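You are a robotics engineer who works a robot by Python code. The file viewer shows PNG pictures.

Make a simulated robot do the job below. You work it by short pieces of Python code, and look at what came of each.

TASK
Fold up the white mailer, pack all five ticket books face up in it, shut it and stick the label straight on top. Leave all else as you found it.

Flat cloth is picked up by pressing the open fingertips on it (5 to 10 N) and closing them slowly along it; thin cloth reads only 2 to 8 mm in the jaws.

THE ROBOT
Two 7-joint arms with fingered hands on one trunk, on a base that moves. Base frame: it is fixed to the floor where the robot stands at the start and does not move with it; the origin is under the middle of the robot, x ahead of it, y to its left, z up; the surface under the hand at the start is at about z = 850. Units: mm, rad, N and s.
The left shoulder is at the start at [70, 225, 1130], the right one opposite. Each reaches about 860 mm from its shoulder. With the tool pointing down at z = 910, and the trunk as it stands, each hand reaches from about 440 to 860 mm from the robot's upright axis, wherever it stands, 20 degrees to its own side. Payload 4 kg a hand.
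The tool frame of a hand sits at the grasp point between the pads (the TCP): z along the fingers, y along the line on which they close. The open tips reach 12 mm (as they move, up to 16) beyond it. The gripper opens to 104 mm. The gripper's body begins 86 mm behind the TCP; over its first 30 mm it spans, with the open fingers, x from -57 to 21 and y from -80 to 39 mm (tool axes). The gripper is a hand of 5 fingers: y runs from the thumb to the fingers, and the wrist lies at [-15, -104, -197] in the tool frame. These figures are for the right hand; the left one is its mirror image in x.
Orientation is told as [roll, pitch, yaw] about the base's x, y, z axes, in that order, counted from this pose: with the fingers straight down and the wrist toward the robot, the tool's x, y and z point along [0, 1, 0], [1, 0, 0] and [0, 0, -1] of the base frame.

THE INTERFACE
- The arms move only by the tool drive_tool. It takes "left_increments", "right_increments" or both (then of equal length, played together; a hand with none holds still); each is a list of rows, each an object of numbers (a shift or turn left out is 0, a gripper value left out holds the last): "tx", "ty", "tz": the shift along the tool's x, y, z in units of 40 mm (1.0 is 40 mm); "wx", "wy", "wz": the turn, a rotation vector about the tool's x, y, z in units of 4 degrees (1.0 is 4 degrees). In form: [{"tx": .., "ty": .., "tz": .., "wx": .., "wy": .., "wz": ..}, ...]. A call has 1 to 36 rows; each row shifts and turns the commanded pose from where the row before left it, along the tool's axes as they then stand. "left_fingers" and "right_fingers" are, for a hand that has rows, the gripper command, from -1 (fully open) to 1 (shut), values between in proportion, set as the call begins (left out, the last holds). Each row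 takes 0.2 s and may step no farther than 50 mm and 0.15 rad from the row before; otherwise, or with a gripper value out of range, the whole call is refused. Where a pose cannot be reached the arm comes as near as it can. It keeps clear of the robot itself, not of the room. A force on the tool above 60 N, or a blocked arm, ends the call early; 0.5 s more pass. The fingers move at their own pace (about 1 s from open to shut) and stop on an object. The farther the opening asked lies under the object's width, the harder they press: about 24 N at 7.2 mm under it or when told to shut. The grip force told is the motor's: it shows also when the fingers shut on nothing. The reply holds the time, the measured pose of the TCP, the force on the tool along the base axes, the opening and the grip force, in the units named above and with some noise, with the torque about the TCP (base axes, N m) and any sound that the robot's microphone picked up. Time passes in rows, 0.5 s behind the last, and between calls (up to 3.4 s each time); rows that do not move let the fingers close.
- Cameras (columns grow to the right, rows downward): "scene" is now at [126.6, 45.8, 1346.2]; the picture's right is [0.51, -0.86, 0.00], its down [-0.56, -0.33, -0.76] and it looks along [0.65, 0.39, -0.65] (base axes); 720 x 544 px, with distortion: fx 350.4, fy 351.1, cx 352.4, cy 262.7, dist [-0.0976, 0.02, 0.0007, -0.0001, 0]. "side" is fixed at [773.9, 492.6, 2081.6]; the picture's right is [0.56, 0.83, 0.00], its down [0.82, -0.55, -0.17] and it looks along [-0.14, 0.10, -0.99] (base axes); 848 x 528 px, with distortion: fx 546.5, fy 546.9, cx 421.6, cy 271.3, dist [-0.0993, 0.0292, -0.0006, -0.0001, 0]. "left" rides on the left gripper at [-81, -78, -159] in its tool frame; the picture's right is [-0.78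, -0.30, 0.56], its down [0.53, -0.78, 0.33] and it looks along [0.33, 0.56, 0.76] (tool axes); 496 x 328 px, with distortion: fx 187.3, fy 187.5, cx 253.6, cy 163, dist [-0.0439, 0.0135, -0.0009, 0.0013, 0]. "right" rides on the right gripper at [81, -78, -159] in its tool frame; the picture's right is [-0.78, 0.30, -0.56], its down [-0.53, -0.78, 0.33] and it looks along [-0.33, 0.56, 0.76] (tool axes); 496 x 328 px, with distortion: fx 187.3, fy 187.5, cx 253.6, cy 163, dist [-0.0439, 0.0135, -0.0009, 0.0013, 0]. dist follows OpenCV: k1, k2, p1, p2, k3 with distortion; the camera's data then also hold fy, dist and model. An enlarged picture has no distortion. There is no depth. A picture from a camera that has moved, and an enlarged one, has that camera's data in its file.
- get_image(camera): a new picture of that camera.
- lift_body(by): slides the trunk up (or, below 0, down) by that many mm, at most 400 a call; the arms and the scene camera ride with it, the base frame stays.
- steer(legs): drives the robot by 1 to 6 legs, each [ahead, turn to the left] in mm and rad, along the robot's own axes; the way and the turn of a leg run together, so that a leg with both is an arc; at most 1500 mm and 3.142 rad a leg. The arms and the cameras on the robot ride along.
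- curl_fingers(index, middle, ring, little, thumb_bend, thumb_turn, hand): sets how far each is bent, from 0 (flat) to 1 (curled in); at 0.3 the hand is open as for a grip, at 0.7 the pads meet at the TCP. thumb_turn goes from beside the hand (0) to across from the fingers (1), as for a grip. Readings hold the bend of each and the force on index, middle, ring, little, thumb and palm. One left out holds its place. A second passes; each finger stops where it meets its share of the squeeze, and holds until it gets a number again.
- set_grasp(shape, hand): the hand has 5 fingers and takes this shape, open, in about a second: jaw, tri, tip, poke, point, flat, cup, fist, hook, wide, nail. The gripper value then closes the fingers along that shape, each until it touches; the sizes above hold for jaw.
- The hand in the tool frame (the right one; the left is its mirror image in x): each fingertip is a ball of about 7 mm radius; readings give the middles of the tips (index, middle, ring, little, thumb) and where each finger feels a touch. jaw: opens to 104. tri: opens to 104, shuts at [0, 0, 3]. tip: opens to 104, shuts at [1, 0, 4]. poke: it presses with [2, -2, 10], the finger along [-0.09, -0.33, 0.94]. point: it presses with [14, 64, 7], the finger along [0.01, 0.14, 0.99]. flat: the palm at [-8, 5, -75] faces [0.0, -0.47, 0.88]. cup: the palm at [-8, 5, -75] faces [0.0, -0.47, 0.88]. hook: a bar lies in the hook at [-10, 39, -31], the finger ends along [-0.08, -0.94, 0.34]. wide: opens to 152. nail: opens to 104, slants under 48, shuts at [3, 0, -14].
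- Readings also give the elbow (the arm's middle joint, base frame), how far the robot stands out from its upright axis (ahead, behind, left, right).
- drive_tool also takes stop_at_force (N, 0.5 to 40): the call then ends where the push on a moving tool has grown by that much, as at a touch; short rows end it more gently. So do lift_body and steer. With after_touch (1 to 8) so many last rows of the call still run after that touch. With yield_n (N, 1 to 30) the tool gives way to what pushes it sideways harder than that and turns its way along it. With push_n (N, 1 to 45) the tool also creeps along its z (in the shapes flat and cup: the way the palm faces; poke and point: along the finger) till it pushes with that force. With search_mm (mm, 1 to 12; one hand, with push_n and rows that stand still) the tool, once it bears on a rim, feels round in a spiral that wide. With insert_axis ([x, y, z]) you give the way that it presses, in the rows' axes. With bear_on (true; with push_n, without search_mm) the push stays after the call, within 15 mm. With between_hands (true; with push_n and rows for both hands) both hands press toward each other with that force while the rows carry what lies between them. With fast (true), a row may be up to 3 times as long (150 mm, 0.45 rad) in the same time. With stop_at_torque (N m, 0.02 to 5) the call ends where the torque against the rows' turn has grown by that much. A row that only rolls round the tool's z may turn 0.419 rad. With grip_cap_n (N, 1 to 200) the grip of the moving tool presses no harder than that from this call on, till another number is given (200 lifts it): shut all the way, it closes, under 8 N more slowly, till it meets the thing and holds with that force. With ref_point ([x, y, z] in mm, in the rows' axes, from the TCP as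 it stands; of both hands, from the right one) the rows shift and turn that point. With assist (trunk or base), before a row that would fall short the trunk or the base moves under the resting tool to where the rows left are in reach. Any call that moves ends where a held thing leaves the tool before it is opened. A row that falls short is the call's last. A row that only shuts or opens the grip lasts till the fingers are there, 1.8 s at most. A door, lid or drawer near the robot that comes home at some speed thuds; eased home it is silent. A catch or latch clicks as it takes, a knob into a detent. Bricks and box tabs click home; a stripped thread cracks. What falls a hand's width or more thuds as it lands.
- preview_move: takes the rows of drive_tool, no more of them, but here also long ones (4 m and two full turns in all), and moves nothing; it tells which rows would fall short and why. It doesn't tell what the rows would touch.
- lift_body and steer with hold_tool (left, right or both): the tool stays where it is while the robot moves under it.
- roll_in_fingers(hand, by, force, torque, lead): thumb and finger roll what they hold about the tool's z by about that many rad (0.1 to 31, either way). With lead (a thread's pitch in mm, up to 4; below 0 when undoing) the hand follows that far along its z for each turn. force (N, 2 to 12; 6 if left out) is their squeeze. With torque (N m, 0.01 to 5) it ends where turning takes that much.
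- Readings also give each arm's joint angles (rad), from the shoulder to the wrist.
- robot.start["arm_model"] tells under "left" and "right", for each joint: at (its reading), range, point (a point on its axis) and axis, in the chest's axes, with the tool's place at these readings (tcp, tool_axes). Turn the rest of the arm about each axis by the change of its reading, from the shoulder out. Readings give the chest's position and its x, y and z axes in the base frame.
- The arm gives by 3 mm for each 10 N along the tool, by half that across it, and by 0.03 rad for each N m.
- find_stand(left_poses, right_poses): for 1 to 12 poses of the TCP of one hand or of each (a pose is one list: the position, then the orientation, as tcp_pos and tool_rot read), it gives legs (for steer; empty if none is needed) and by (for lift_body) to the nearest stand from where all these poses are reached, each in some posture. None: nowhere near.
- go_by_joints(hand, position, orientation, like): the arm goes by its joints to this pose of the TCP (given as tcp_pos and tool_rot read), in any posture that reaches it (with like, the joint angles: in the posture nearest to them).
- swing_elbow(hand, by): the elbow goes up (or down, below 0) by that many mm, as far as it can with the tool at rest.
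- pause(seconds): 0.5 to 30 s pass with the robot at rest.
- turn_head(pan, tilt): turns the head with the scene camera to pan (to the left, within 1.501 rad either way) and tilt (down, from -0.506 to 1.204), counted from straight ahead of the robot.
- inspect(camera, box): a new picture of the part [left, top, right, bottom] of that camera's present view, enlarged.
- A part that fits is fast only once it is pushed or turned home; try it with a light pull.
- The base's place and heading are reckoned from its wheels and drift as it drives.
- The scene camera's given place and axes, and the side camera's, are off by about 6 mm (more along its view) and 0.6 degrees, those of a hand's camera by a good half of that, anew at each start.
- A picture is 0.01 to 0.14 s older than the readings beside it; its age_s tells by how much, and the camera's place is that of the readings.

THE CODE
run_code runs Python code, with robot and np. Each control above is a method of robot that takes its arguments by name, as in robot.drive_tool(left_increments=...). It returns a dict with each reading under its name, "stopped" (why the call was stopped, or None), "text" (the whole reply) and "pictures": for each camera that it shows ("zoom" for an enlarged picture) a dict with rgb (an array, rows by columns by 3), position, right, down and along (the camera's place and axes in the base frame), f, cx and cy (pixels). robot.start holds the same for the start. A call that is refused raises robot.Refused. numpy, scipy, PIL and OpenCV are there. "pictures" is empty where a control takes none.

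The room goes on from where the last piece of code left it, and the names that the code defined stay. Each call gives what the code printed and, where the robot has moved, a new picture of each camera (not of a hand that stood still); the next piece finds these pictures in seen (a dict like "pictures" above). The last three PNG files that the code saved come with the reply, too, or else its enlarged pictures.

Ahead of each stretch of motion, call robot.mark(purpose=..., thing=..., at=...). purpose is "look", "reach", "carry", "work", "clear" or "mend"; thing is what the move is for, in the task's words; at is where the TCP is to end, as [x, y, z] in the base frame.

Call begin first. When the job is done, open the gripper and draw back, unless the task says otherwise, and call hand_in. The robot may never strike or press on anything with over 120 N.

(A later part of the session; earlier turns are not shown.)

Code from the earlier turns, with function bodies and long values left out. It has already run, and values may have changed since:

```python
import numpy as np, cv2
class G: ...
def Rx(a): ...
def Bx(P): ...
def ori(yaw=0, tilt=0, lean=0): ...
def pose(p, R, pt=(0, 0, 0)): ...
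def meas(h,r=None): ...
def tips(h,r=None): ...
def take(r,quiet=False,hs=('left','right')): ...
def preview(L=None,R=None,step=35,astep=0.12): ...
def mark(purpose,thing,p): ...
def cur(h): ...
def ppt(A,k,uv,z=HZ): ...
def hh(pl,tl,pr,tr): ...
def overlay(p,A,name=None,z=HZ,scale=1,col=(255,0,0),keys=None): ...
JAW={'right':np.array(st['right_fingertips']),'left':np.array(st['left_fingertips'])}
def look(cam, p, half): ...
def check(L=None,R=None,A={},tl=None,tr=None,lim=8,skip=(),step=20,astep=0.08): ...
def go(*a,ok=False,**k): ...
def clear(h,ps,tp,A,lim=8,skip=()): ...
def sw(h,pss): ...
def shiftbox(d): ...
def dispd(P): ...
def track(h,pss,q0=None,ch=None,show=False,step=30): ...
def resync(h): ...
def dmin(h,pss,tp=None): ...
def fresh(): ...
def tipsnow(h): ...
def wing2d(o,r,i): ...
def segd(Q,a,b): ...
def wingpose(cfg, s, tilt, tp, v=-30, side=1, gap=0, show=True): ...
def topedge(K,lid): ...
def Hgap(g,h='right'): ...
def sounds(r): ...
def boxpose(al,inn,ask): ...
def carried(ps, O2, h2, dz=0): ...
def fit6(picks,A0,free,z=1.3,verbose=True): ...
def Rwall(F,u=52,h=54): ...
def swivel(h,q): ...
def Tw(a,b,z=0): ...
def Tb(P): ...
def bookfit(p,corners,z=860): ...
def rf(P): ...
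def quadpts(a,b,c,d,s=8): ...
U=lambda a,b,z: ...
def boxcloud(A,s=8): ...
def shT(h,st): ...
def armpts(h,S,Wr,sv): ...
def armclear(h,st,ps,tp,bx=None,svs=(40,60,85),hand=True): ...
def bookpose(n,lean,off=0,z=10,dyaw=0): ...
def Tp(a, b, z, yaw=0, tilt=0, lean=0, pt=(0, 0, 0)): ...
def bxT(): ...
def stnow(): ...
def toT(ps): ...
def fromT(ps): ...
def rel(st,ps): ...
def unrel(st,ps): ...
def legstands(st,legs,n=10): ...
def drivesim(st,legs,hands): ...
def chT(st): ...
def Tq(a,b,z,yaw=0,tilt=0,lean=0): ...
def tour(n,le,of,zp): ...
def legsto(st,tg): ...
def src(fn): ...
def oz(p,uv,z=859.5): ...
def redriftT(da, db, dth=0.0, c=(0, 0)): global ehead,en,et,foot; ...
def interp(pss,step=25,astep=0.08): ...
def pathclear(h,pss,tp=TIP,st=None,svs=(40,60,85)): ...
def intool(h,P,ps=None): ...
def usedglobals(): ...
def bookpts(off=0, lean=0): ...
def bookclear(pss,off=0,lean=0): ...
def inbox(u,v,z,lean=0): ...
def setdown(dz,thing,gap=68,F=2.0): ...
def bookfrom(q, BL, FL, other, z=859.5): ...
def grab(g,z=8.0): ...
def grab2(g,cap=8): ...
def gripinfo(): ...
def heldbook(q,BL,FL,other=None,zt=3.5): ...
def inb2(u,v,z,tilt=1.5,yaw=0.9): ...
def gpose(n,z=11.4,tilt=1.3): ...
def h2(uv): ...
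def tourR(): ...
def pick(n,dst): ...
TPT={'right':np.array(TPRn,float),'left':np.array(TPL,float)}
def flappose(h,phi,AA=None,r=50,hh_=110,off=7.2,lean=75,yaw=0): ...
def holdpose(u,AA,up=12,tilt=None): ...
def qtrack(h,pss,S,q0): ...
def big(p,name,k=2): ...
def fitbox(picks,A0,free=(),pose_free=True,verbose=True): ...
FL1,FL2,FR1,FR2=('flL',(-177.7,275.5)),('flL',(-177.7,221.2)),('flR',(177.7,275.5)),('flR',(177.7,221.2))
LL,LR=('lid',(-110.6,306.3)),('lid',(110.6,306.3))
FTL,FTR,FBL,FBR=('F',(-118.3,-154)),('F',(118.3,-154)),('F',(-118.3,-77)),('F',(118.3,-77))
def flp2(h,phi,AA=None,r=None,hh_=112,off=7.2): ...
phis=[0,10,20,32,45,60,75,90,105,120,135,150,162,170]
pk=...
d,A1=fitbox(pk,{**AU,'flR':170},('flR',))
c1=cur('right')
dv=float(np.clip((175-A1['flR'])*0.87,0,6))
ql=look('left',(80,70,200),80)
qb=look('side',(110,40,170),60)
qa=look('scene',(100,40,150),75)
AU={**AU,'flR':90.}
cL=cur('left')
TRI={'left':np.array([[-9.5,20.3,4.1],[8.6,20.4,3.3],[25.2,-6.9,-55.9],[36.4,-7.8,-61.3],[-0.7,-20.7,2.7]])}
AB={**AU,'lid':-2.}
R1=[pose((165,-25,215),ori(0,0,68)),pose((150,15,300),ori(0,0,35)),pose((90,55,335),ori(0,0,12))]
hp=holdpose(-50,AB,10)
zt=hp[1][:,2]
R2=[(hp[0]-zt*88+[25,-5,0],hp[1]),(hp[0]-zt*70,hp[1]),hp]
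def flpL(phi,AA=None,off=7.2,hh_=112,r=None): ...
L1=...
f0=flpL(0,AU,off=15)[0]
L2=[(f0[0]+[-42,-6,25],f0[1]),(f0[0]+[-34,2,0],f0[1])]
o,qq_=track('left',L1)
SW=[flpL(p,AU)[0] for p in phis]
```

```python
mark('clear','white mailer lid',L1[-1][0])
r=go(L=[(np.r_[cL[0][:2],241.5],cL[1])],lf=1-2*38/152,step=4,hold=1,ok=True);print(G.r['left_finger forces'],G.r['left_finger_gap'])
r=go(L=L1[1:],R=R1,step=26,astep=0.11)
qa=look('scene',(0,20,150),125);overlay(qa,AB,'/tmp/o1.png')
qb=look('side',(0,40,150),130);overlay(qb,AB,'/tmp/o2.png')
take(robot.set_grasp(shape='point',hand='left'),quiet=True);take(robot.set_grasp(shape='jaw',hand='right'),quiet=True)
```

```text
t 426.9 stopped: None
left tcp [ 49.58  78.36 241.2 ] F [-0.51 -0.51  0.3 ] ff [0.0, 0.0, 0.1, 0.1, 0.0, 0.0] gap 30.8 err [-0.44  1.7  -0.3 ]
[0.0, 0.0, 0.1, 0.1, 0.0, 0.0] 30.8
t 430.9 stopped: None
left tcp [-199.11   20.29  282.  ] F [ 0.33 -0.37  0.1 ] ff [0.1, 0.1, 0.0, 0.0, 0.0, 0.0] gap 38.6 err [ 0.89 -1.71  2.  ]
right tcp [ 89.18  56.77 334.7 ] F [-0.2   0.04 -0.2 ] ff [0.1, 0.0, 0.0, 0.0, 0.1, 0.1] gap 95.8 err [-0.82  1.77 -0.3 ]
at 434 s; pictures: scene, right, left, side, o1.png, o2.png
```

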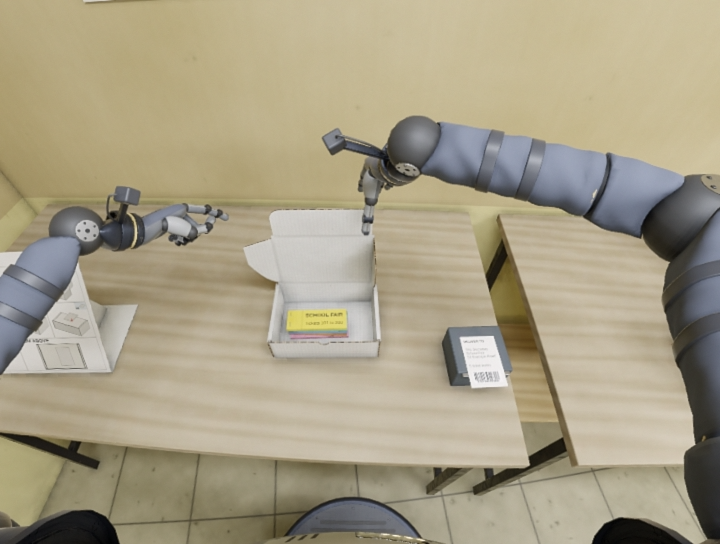

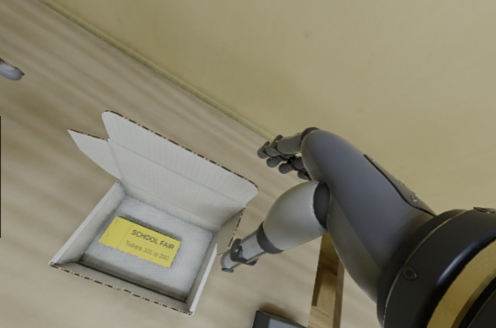

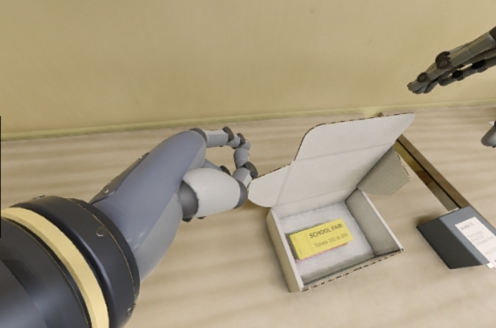

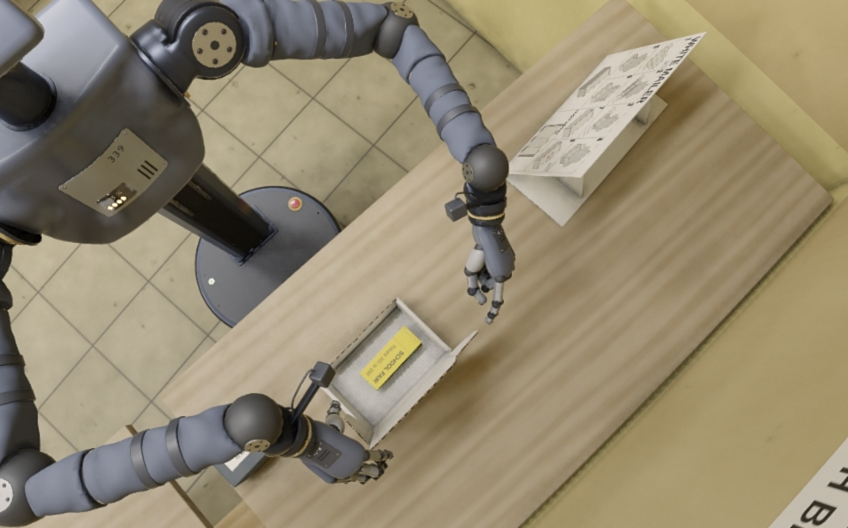

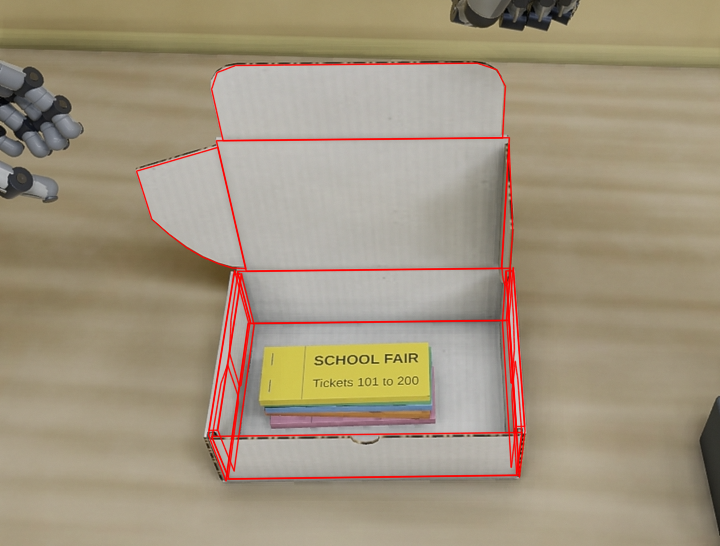

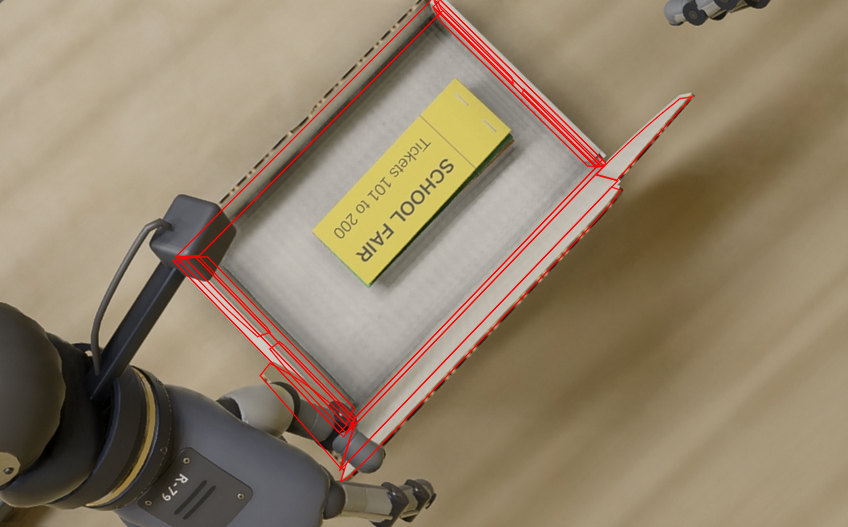

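```python
hp=holdpose(-50,AB,10);zt=hp[1][:,2]
R2=[(hp[0]-zt*88+[35,-5,0],hp[1]),(hp[0]-zt*70,hp[1]),hp]
check(L=L2,R=R2,A=AB,tr=Hgap(34,'right'),lim=12)
mark('reach','white mailer lid',hp[0])
r=go(L=L2,R=R2,rf=1-2*34/104,grip_cap_n=200,step=22,astep=0.1);print(G.r['right_fingertips'],G.r['left_fingertips'])
assert max(G.r['right_finger forces'])<1
mark('work','white mailer lid',holdpose(-50,AU,10)[0])
r=go(R=[holdpose(-50,{**AB,'lid':x},10) for x in (-1,0.5,2)],rf=1,step=4,hold=6,ok=True);print(G.r['right_touch'],G.r['right_gripper_force'])
r=go(R=[cur('right')],hold=7,push_n=12,bear_on=True,ok=True);print(G.r['right_touch'],G.r['right_gripper_force'],G.r['right_moment'])
qb=look('side',(-30,40,150),150);overlay(qb,AU,'/tmp/o2.png')
qa=look('scene',(-20,20,150),125);overlay(qa,AU,'/tmp/o1.png')
```

```text
11 hands (137.1, 'indexT', 'indexT', 10) []
t 436.6 stopped: None
left tcp [-214.34   30.72  180.1 ] F [0.12 0.08 0.3 ] ff [0.0, 0.1, 0.1, 0.1, 0.0, 0.1] gap 96.0 err [-1.13 -3.08  1.4 ]
right tcp [-49.9   89.44 242.2 ] F [0.14 0.18 1.1 ] ff [0.0, 0.0, 0.1, 0.0, 0.1, 0.1] gap 34.7 err [ 0.1   0.46 -0.76]
[[6.8, 24.0, 4.4], [-10.9, 24.0, 4.1], [-26.7, 24.9, -0.5], [-43.2, 26.5, -12.0], [-0.3, -23.4, 2.4]] [[-13.9, 62.5, -0.6], [10.5, -6.6, -56.6], [24.7, -9.6, -62.2], [37.4, -9.7, -66.9], [-18.5, 31.0, -26.8]]
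t 438.9 stopped: None
right tcp [-50.17  77.55 243.2 ] F [ 0.45 -0.3   0.1 ] ff [8.8, 7.3, 3.1, 0.6, 19.2, 0.1] gap 1.2 err [-0.17  0.08 -0.1 ]
[[5.8, 1.9, 2.1], [-11.3, 0.0, 4.2], [-26.7, -0.5, -1.0], [-41.8, -1.3, -12.0], [-0.4, -1.4, 1.8]] 23.9
t 440.6 stopped: None
right tcp [-49.62  78.77 241.6 ] F [ 1.14  0.59 11.  ] ff [9.9, 10.7, 3.4, 0.2, 23.7, 0.0] gap 2.0 err [ 0.38  1.29 -1.7 ]
[[5.5, 1.8, 1.5], [-7.8, 0.0, 3.0], [-27.0, -1.1, 0.1], None, [-0.4, -2.1, 1.7]] 23.6 [-0.01, 0.01, 0.13]
at 441 s; pictures: scene, right, left, side, o2.png, o1.png
```

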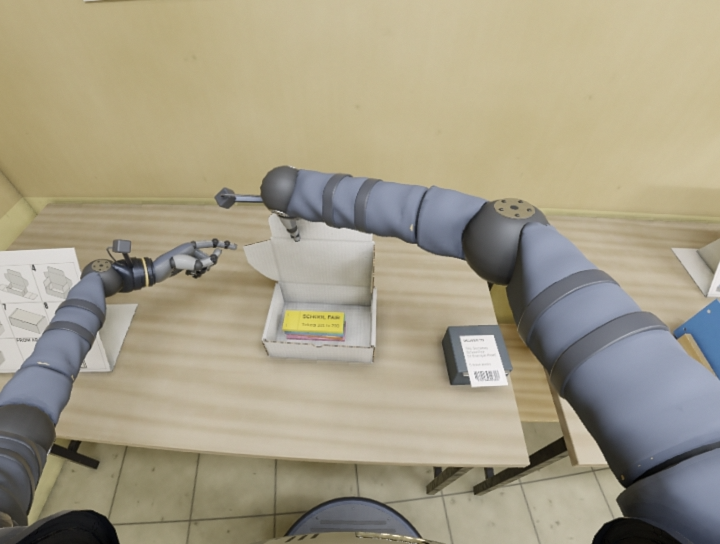

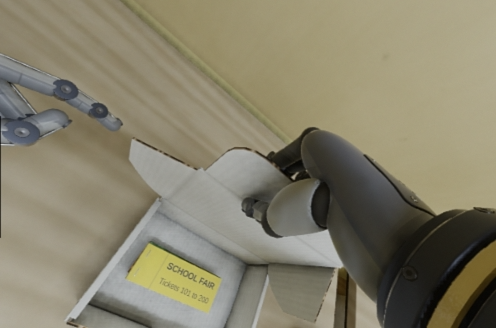

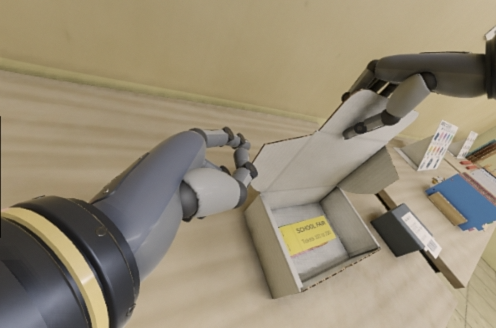

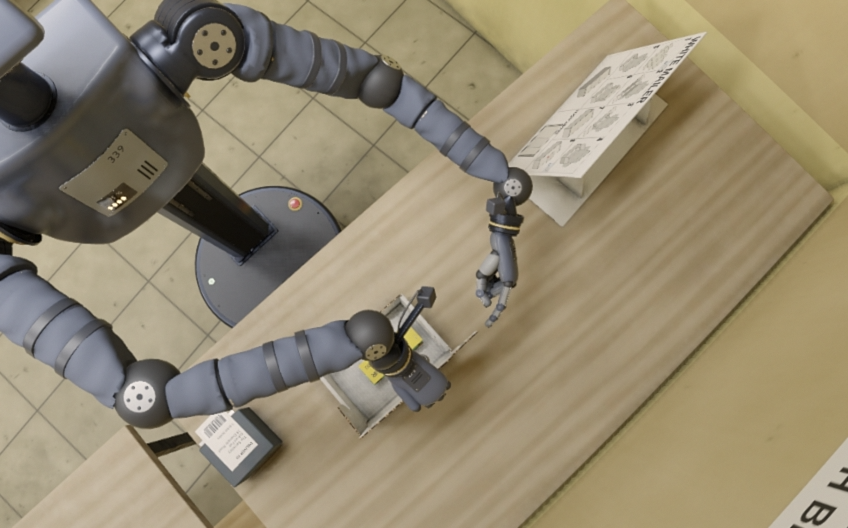

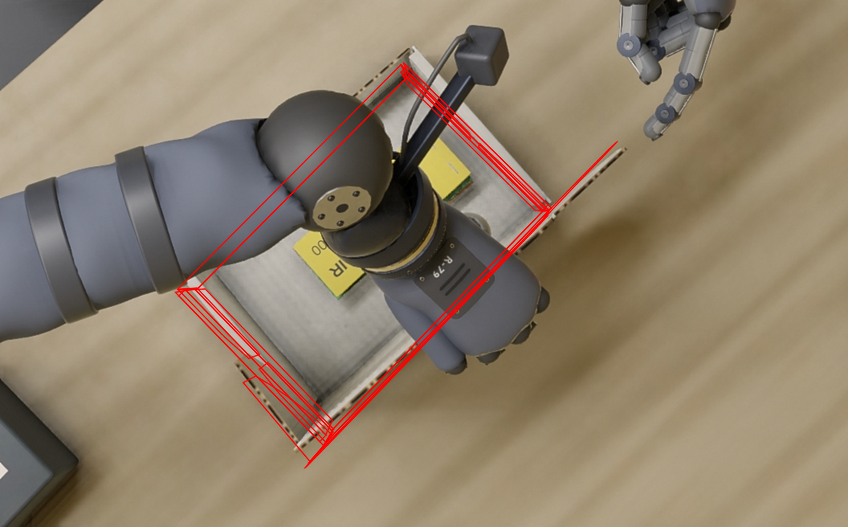

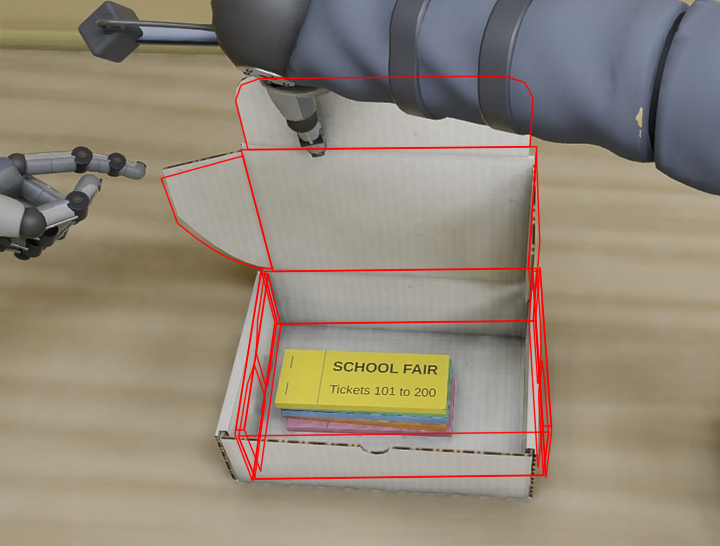

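```python
pk=[(qa,*FL1,(163,168)),(qa,*FTL,(218,434)),(qa,*FTR,(533,453)),(qa,*LL,(243,145)),(qb,*FL1,(626,149)),(qb,*FTL,(410,48)),(qb,*FR1,(237,364)),(qb,*LR,(297,450))]
d,A1=fitbox(pk,{**AU,'F':87},('lid','flR','F'))
shiftbox(d);AU=A1;print(bxT())
P=np.array([t for t in G.r['right_touch'] if t]);P0_,R_=meas('right',G.r);print(Bx(P0_+P@R_.T).round(1),ppt(AU,'tuck',(-50,316)))
f0=flpL(0,AU,off=15)[0];SW=[flpL(p,AU)[0] for p in phis]
print(cur('left')[0],f0[0],tips('left')[0]);check(L=[(f0[0]+[-18,1,0],f0[1]),f0],A=AU,lim=15);print(track('left',[f0]+SW)[0])
qb=look('side',(-30,40,150),150);overlay(qb,AU,'/tmp/o2.png')
qr=look('right',(-110,70,180),110);overlay(qr,AU,'/tmp/o1.png',scale=2)
```

```text
d [-6.94 -8.92 -4.23] {'lid': np.float64(-0.7), 'flR': np.float64(89.8), 'F': np.float64(87.8)} res [0.9 3.1 0.8 1.6 1.2 3.1 0.8 0.8]
(np.float64(9.904945042838436), np.float64(290.0559440294311), np.float64(-1.290471718894012))
[[-54.7  85.7 240.1]
 [-41.3  84.9 238.6]
 [-22.   85.2 241.5]
 [-48.5  82.3 239.9]] [-50.    83.16 239.92]
[-208.86   27.39  178.7 ] [-179.21   36.77  177.93] [-198.05   85.57  193.26]
2 hands (106.6, 'indexT', 'indexT', 1) [(('left', 'index2', 'flL'), (4.8, 1)), (('left', 'index3', 'flL'), (6.2, 1)), (('left', 'indexT', 'flL'), (8.1, 1)), (('left', 'thumbT', 'flL'), (10.3, 1)), (('left', 'th2', 'flL'), (10.3, 1)), (('left', 'index1', 'flL'), (12.8, 1))]
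[(0, 6, 0.85), (0, 6, 0.86), (0, 6, 0.9), (0, 6, 0.95), (0, 5, 0.96), (0, 5, 0.95), (0, 5, 0.93), (0, 5, 0.91), (0, 2, 0.93), (0, 2, 0.9), (0, 2, 0.86), (0, 2, 0.82), (0, 2, 0.78), (0, 2, 0.77), (0, 2, 0.76)]
at 441 s; pictures: o2.png, o1.png
```

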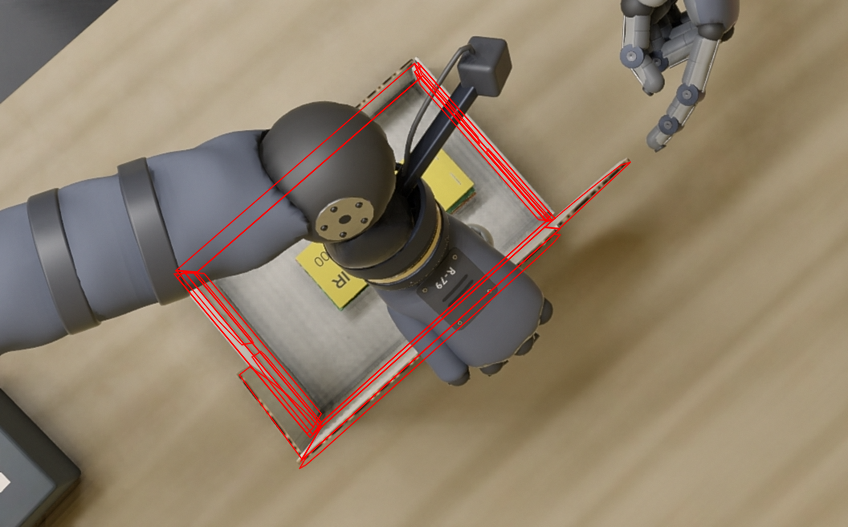

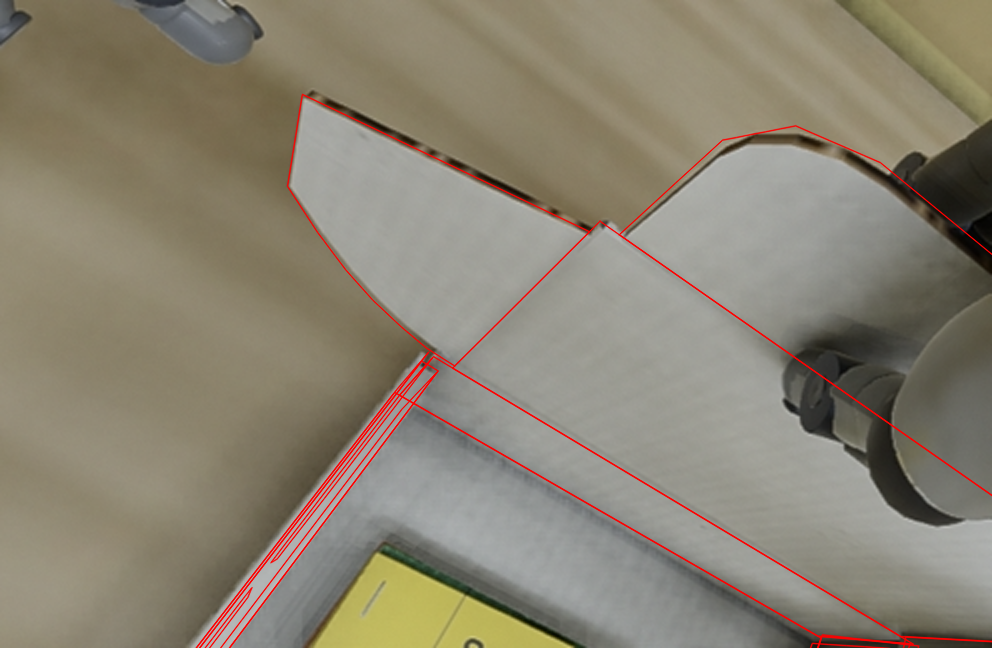

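```python
mark('work','white mailer lid flap',SW[-1][0])
resync('left')
r=go(L=[(f0[0]+[-22,0,0],f0[1]),f0]+SW,step=10,astep=0.06,ok=True)
print(G.r['left_touch'],G.r['right_ft_force'],G.r['right_moment'],Bx(G.r['right_tcp_pos']).round(1),sounds(r))
AA={**AU,'flL':170}
qa=look('scene',(-30,20,150),110);overlay(qa,AA,'/tmp/o1.png')
qr=look('right',(-70,70,200),80);big(qr,'/tmp/o2.png')
ql=look('left',(-70,70,190),100);big(ql,'/tmp/o3.png')
```

```text
left aim - reading [-0.8  1.8 -1. ]
t 445.3 stopped: None
left tcp [-65.21   1.17 180.6 ] F [-0.68 -1.43  0.6 ] ff [1.7, 0.1, 0.0, 0.0, 0.0, 0.0] gap 96.0 err [-0.85 -0.89  3.05]
[[-9.9, 67.9, 6.4], None, None, None, None] [1.4, 0.5, 11.0] [0.05, -0.01, 0.11] [-49.1  84.9 240.5] []
at 445 s; pictures: scene, left, side, o1.png, o2.png, o3.png
```

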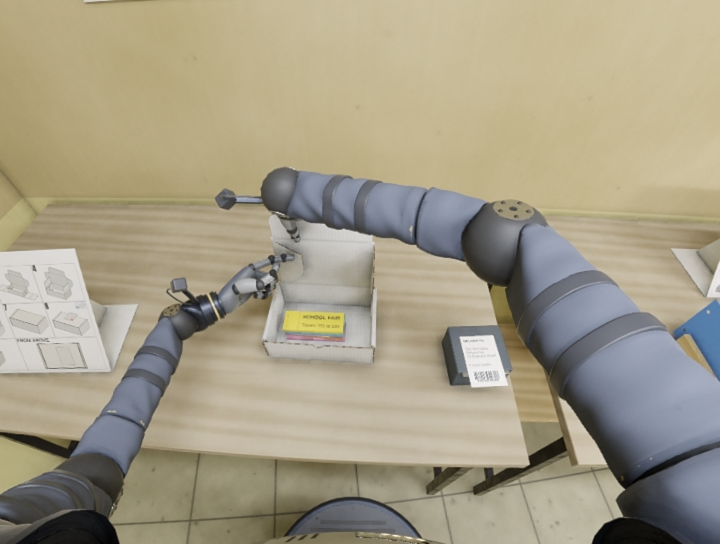

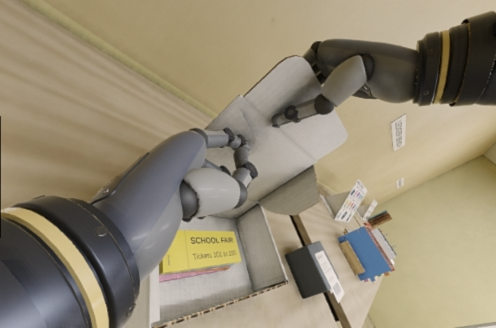

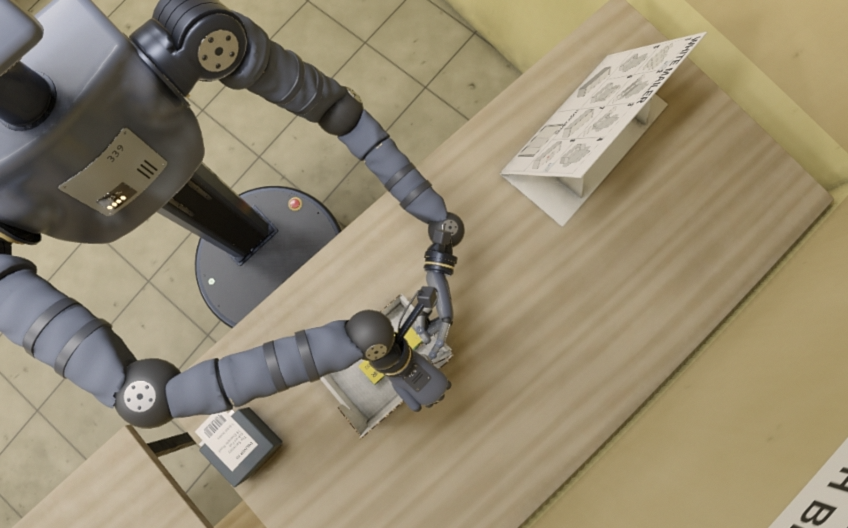

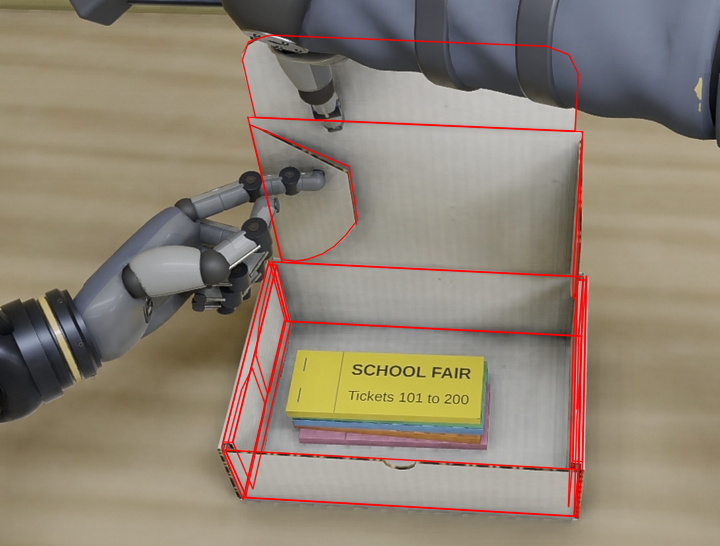

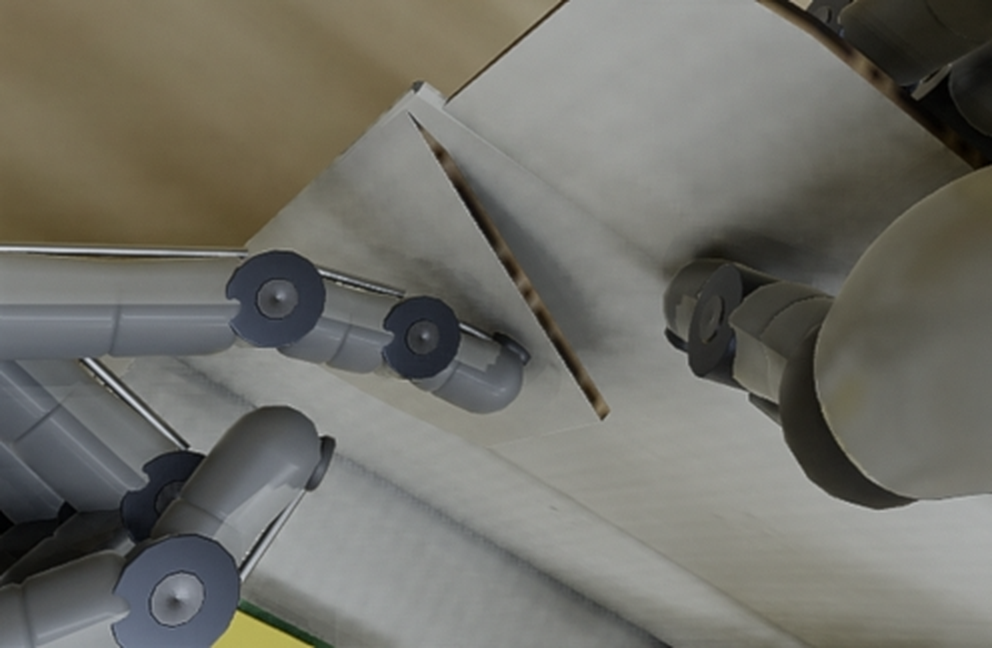

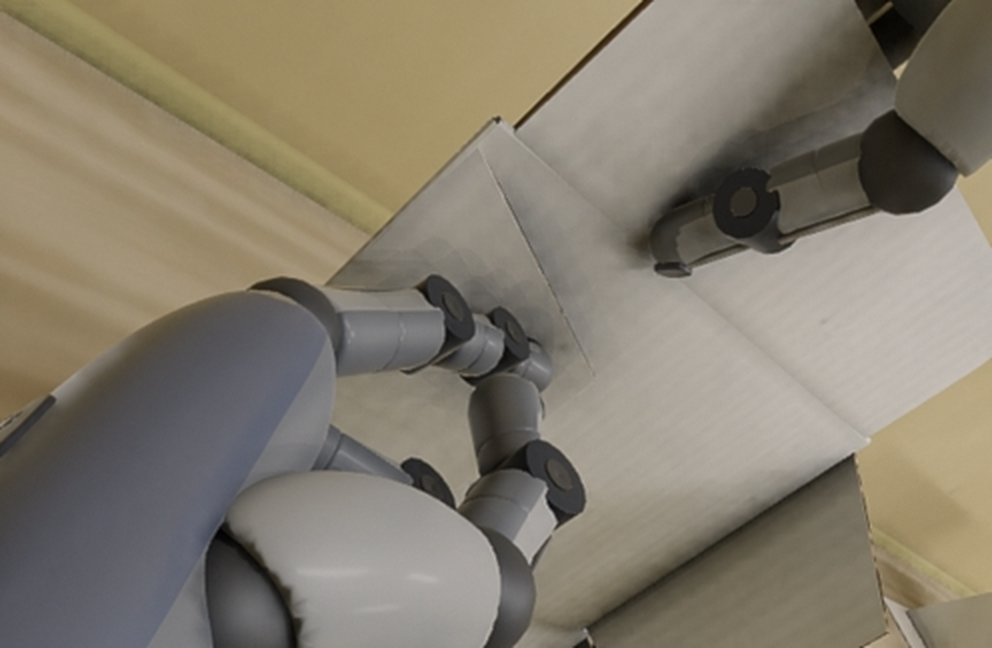

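```python
pk=[(qr,*FL1,h2((604,416))),(ql,*FL1,h2((594,376))),(qa,*FL1,(349,171)),(qr,*LL,h2((418,86))),(ql,*LL,h2((498,119))),(ql,*LR,h2((869,439))),(qa,*LR,(584,133)),(qa,*FTL,(220,450)),(qa,*FTR,(582,470))]
d,A1=fitbox(pk,{**AU,'flL':170},('flL','lid'))
AS={**AU,'lid':10.,'flL':177.,'tuck':0.}
def rotu(ps,ang,P): 
    Rr=Rx(ang);return (P+Rr@(ps[0]-P),Rr@ps[1])
print(Rx(10)@[0,0,1])
sp=flappose('left',177,AS,49,119,8.0,lean=88)[0];tipP=sp[0]+sp[1]@TPT['left'][0];sp=rotu(sp,16,tipP)
print('support',sp[0].round(),tipP.round(),cur('left')[0],tips('left')[0])
JO=np.array(JAW['right']);MID=np.array([-11,58.5,3.6])
def hook(phi,u=-55,r=52,off=7.0,AA=None):
    AA={**(AA or AS),'tuck':phi};P=ppt(AA,'tuck',(u,306.3+r),1-1.35-off)
    return pose(P,ori(0,np.interp(phi,[0,112],[8,18]),0),MID),AA
for phi in (0,20,45,75,100,112,118):
    ps_,AA=hook(phi);print(phi,ps_[0].round(),clear('right',ps_,JO,AA,8),'| left',clear('left',sp,TPT['left'],AA,10),hh(sp,TPT['left'],ps_,JO))
print(track('right',[hook(p)[0] for p in (0,45,112)])[0],track('left',[sp])[0],armclear('left',stnow(),toT(sp),TPT['left'],bxT(),(20,60,90),hand=False))
```

```text
d [ 1.21 -0.81 -0.18] {'flL': np.float64(166.2), 'lid': np.float64(-0.2)} res [0.8 3.7 1.5 1.9 3.2 3.2 0.7 3.9 1.6]
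[ 0.   -0.17  0.98]
support [-62.  -9. 164.] [-62.  48. 194.] [-64.36   2.07 177.55] [-63.83  62.43 194.83]
0 [-66.  -4. 277.] {('index2', 'tuck'): -7.2, ('middle2', 'tuck'): -7.1, ('index3', 'tuck'): -4.5, ('ring2', 'tuck'): -4.4, ('middle3', 'tuck'): -3.4, ('ring3', 'tuck'): -2.9, ('indexT', 'tuck'): -0.4} | left {('indexT', 'flL'): 1.3, ('index3', 'flL'): 2.3, ('indexT', 'lid'): 3.9, ('index2', 'flL'): 4.0, ('index3', 'lid'): 4.7, ('index2', 'lid'): 5.9} (73.3, 'indexT', 'middleT')
20 [-66. -22. 272.] {('index2', 'tuck'): -1.6, ('middle2', 'tuck'): -0.9, ('index3', 'tuck'): -0.4, ('indexT', 'tuck'): -0.1, ('middle3', 'tuck'): 0.2, ('middleT', 'tuck'): 0.4, ('ring2', 'tuck'): 0.9} | left {('indexT', 'flL'): 1.3, ('index3', 'flL'): 2.3, ('indexT', 'lid'): 3.9, ('index2', 'flL'): 4.0, ('index3', 'lid'): 4.7, ('index2', 'lid'): 5.9} (70.6, 'indexT', 'middleT')
45 [-66. -41. 257.] {('middleT', 'tuck'): 0.3, ('indexT', 'tuck'): 0.4, ('middle3', 'tuck'): 1.6, ('index3', 'tuck'): 1.7, ('ringT', 'tuck'): 3.3, ('index2', 'tuck'): 3.9, ('middle2', 'tuck'): 3.9} | left {('indexT', 'flL'): 1.3, ('index3', 'flL'): 2.3, ('indexT', 'lid'): 3.9, ('index2', 'flL'): 4.0, ('index3', 'lid'): 4.7, ('index2', 'lid'): 5.9} (62.7, 'th2', 'indexT')
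75 [-66. -54. 231.] {('middleT', 'tuck'): 0.1, ('indexT', 'tuck'): 1.0, ('middle3', 'tuck'): 2.9, ('index3', 'tuck'): 3.8, ('ringT', 'tuck'): 4.2, ('ring3', 'tuck'): 7.0} | left {('indexT', 'flL'): 1.3, ('index3', 'flL'): 2.3, ('indexT', 'lid'): 3.9, ('index2', 'flL'): 4.0, ('index3', 'lid'): 4.7, ('index2', 'lid'): 5.9} (41.4, 'th2', 'indexT')
100 [-66. -54. 206.] {('middleT', 'tuck'): 0.0, ('indexT', 'tuck'): 1.4, ('middle3', 'tuck'): 3.6, ('ringT', 'tuck'): 4.2, ('index3', 'tuck'): 4.9, ('ring3', 'tuck'): 7.8} | left {('indexT', 'flL'): 1.3, ('index3', 'flL'): 2.3, ('indexT', 'lid'): 3.9, ('index2', 'flL'): 4.0, ('index3', 'lid'): 4.7, ('index2', 'lid'): 5.9} (21.7, 'th2', 'indexT')
112 [-66. -51. 194.] {('middleT', 'tuck'): 0.0, ('indexT', 'tuck'): 1.5, ('middle3', 'tuck'): 3.7, ('ringT', 'tuck'): 4.0, ('index3', 'tuck'): 5.2, ('ring3', 'tuck'): 7.7} | left {('indexT', 'flL'): 1.3, ('index3', 'flL'): 2.3, ('th2', 'tuck'): 3.1, ('thumbT', 'tuck'): 3.5, ('indexT', 'lid'): 3.9, ('index2', 'flL'): 4.0, ('index3', 'lid'): 4.7} (12.6, 'th2', 'indexT')
118 [-66. -49. 189.] {('middleT', 'tuck'): 0.0, ('indexT', 'tuck'): 1.6, ('middle3', 'tuck'): 3.7, ('ringT', 'tuck'): 3.9, ('index3', 'tuck'): 5.3, ('ring3', 'tuck'): 7.6} | left {('th2', 'tuck'): -3.7, ('thumbT', 'tuck'): -2.0, ('indexT', 'flL'): 1.3, ('index3', 'flL'): 2.3, ('indexT', 'lid'): 3.9, ('index2', 'flL'): 4.0, ('index3', 'lid'): 4.7} (8.5, 'th2', 'indexT')
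[(0, 2, 0.3), (0, 2, 0.29), (0, 2, 0.3)] [(0, 2, 0.64)] {'L': 581, 'card': 188, 'disp': 492, 'table': 82, 'box': 104}
at 445 s; pictures: none, as the robot has not moved
```

```python
sp=flappose('left',177,AS,49,119,8.0,lean=88)[0];tipP=sp[0]+sp[1]@TPT['left'][0];sp=rotu(sp,21,tipP)
def hook(phi,lid=10.,u=-55,off=7.0,r=None):
    r=np.interp(phi,[0,60],[56,50]) if r is None else r
    AA={**AS,'lid':lid,'tuck':phi};P=ppt(AA,'tuck',(u,306.3+r),1-1.35-off)
    return pose(P,ori(0,np.interp(phi+lid,[0,122],[0,18]),0),MID),AA
resync('right');resync('left');cR=cur('right');print(cR[0])
h0=hook(0,-3,off=14)[0];print(h0[0])
mark('reach','white mailer tuck flap',h0[0])
r=go(R=[(np.r_[cR[0][:2],241.],cR[1])],L=[sp],rf=-1,step=5,astep=0.07,ok=True);print(G.r['right_finger_gap'],G.r['left_touch'])
r=go(R=[(cR[0]+[-6,-14,28],h0[1]),h0],step=14,ok=True);print(G.r['right_fingertips'])
qa=look('scene',(-20,20,170),120);overlay(qa,{**AS,'lid':0,'flL':160},'/tmp/o1.png')
ql=look('left',(-40,70,220),130);overlay(ql,{**AS,'lid':0,'flL':160},'/tmp/o2.png',scale=2)
```

```text
right aim - reading [-0.2 -1.  -7.4]
left aim - reading [-0.   0.4 -2.5]
[-49.3   83.91 233.13]
[-66.    49.66 288.31]
t 447.0 stopped: None
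left tcp [-62.46  -5.73 159.4 ] F [-0.52 -0.94  1.3 ] ff [0.7, 0.1, 0.0, 0.0, 0.0, 0.0] gap 96.0 err [-0.23  0.02  0.22]
right tcp [-49.01  84.49 240.6 ] F [ 1.21 -0.76  0.8 ] ff [0.0, 0.0, 0.0, 0.0, 0.1, 0.0] gap 95.3 err [ 0.29  0.59 -0.4 ]
95.3 [[-11.0, 69.4, 4.6], None, None, None, None]
t 448.6 stopped: None
right tcp [-66.59  50.74 288.5 ] F [-0.23  0.53  0.2 ] ff [0.5, 0.0, 0.1, 0.0, 0.0, 0.0] gap 96.3 err [-0.59  1.08  0.19]
[[5.5, 58.6, 3.5], [-11.9, 59.0, 4.1], [-28.0, 60.7, 0.3], [-43.2, 57.2, -18.6], [0.2, -59.5, 0.9]]
at 450 s; pictures: scene, right, left, side, o1.png, o2.png
```

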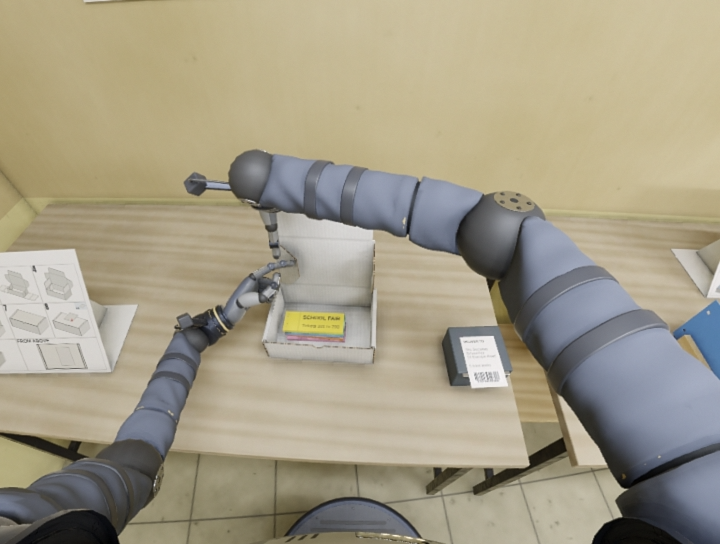

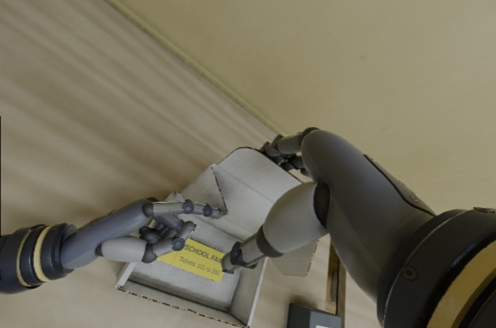

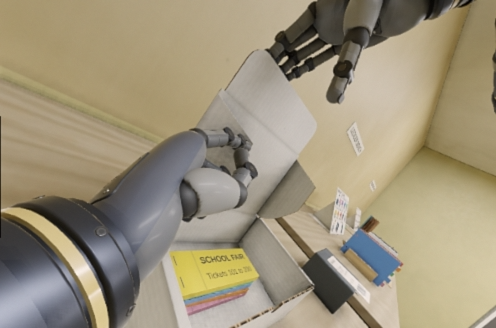

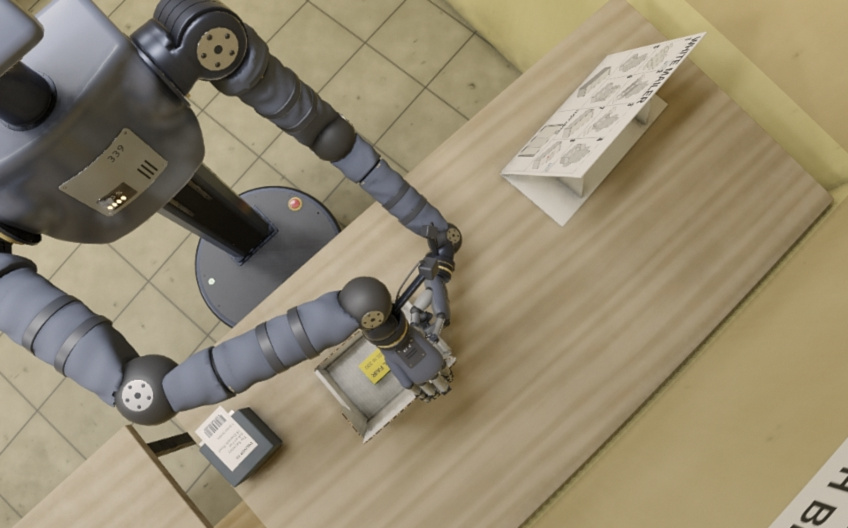

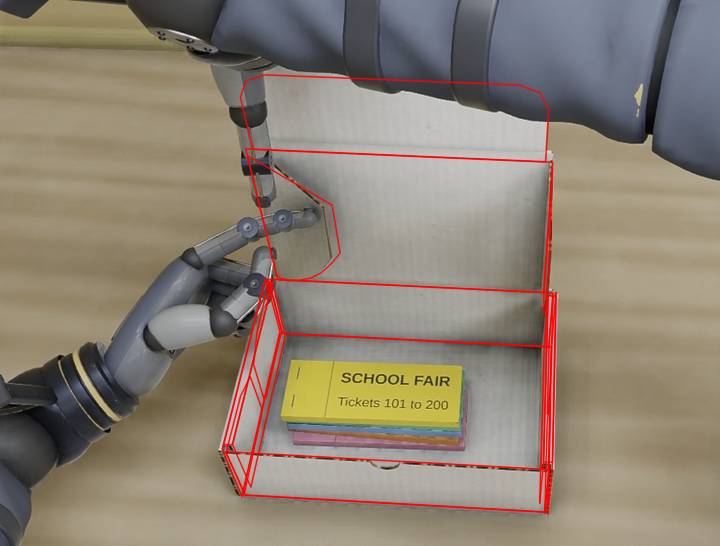

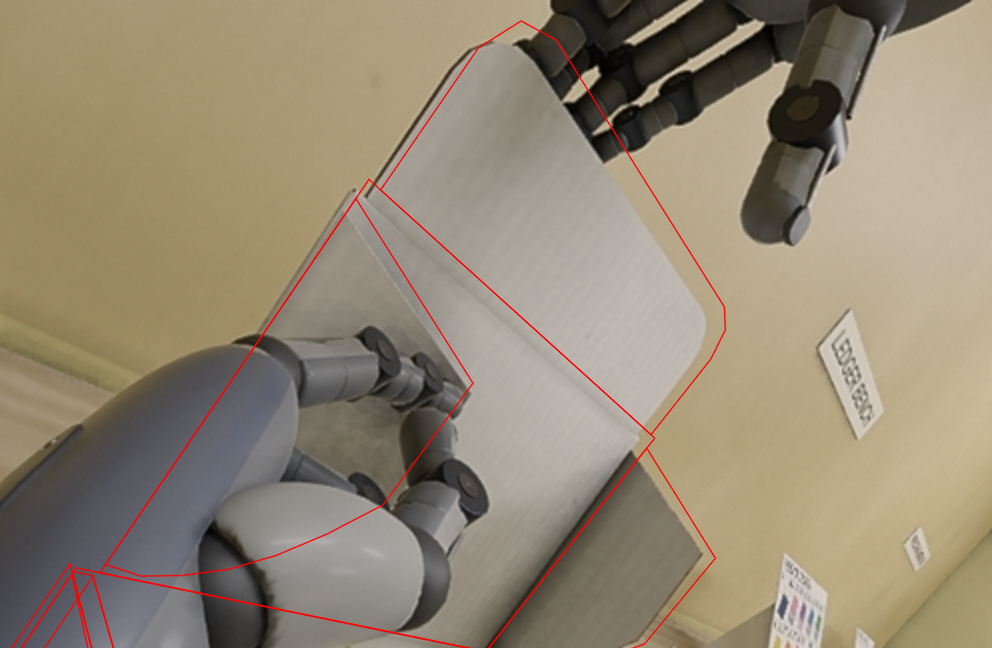

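```python
mark('work','white mailer tuck flap',hook(112)[0][0])
HP1=[hook(0,0)[0],hook(2,5)[0],hook(10)[0]]+[hook(p)[0] for p in (22,35,48,60)]
r=go(R=HP1,step=9,astep=0.06,ok=True);print(G.r['right_touch'],G.r['left_touch'],G.r['left_finger forces'],G.r['left_ft_force'],sounds(r))
AA=hook(60)[1]
qa=look('scene',(-20,20,170),120);overlay(qa,AA,'/tmp/o1.png')
ql=look('left',(-40,40,200),130);overlay(ql,AA,'/tmp/o2.png',scale=2)
qb=look('side',(0,20,150),130);overlay(qb,AA,'/tmp/o3.png')
```

```text
t 453.4 stopped: None
right tcp [-65.24 -46.   251.8 ] F [-0.06  3.54  4.6 ] ff [5.7, 0.1, 0.1, 0.0, 0.0, 0.1] gap 100.6 err [0.76 1.28 4.61]
[[5.9, 50.8, 7.0], None, None, None, None] [[-14.3, 67.0, 4.5], None, None, None, None] [7.1, 0.0, 0.0, 0.0, 0.0, 0.0] [-5.0, -0.5, -4.2] []
at 454 s; pictures: scene, right, left, side, o1.png, o2.png, o3.png
```

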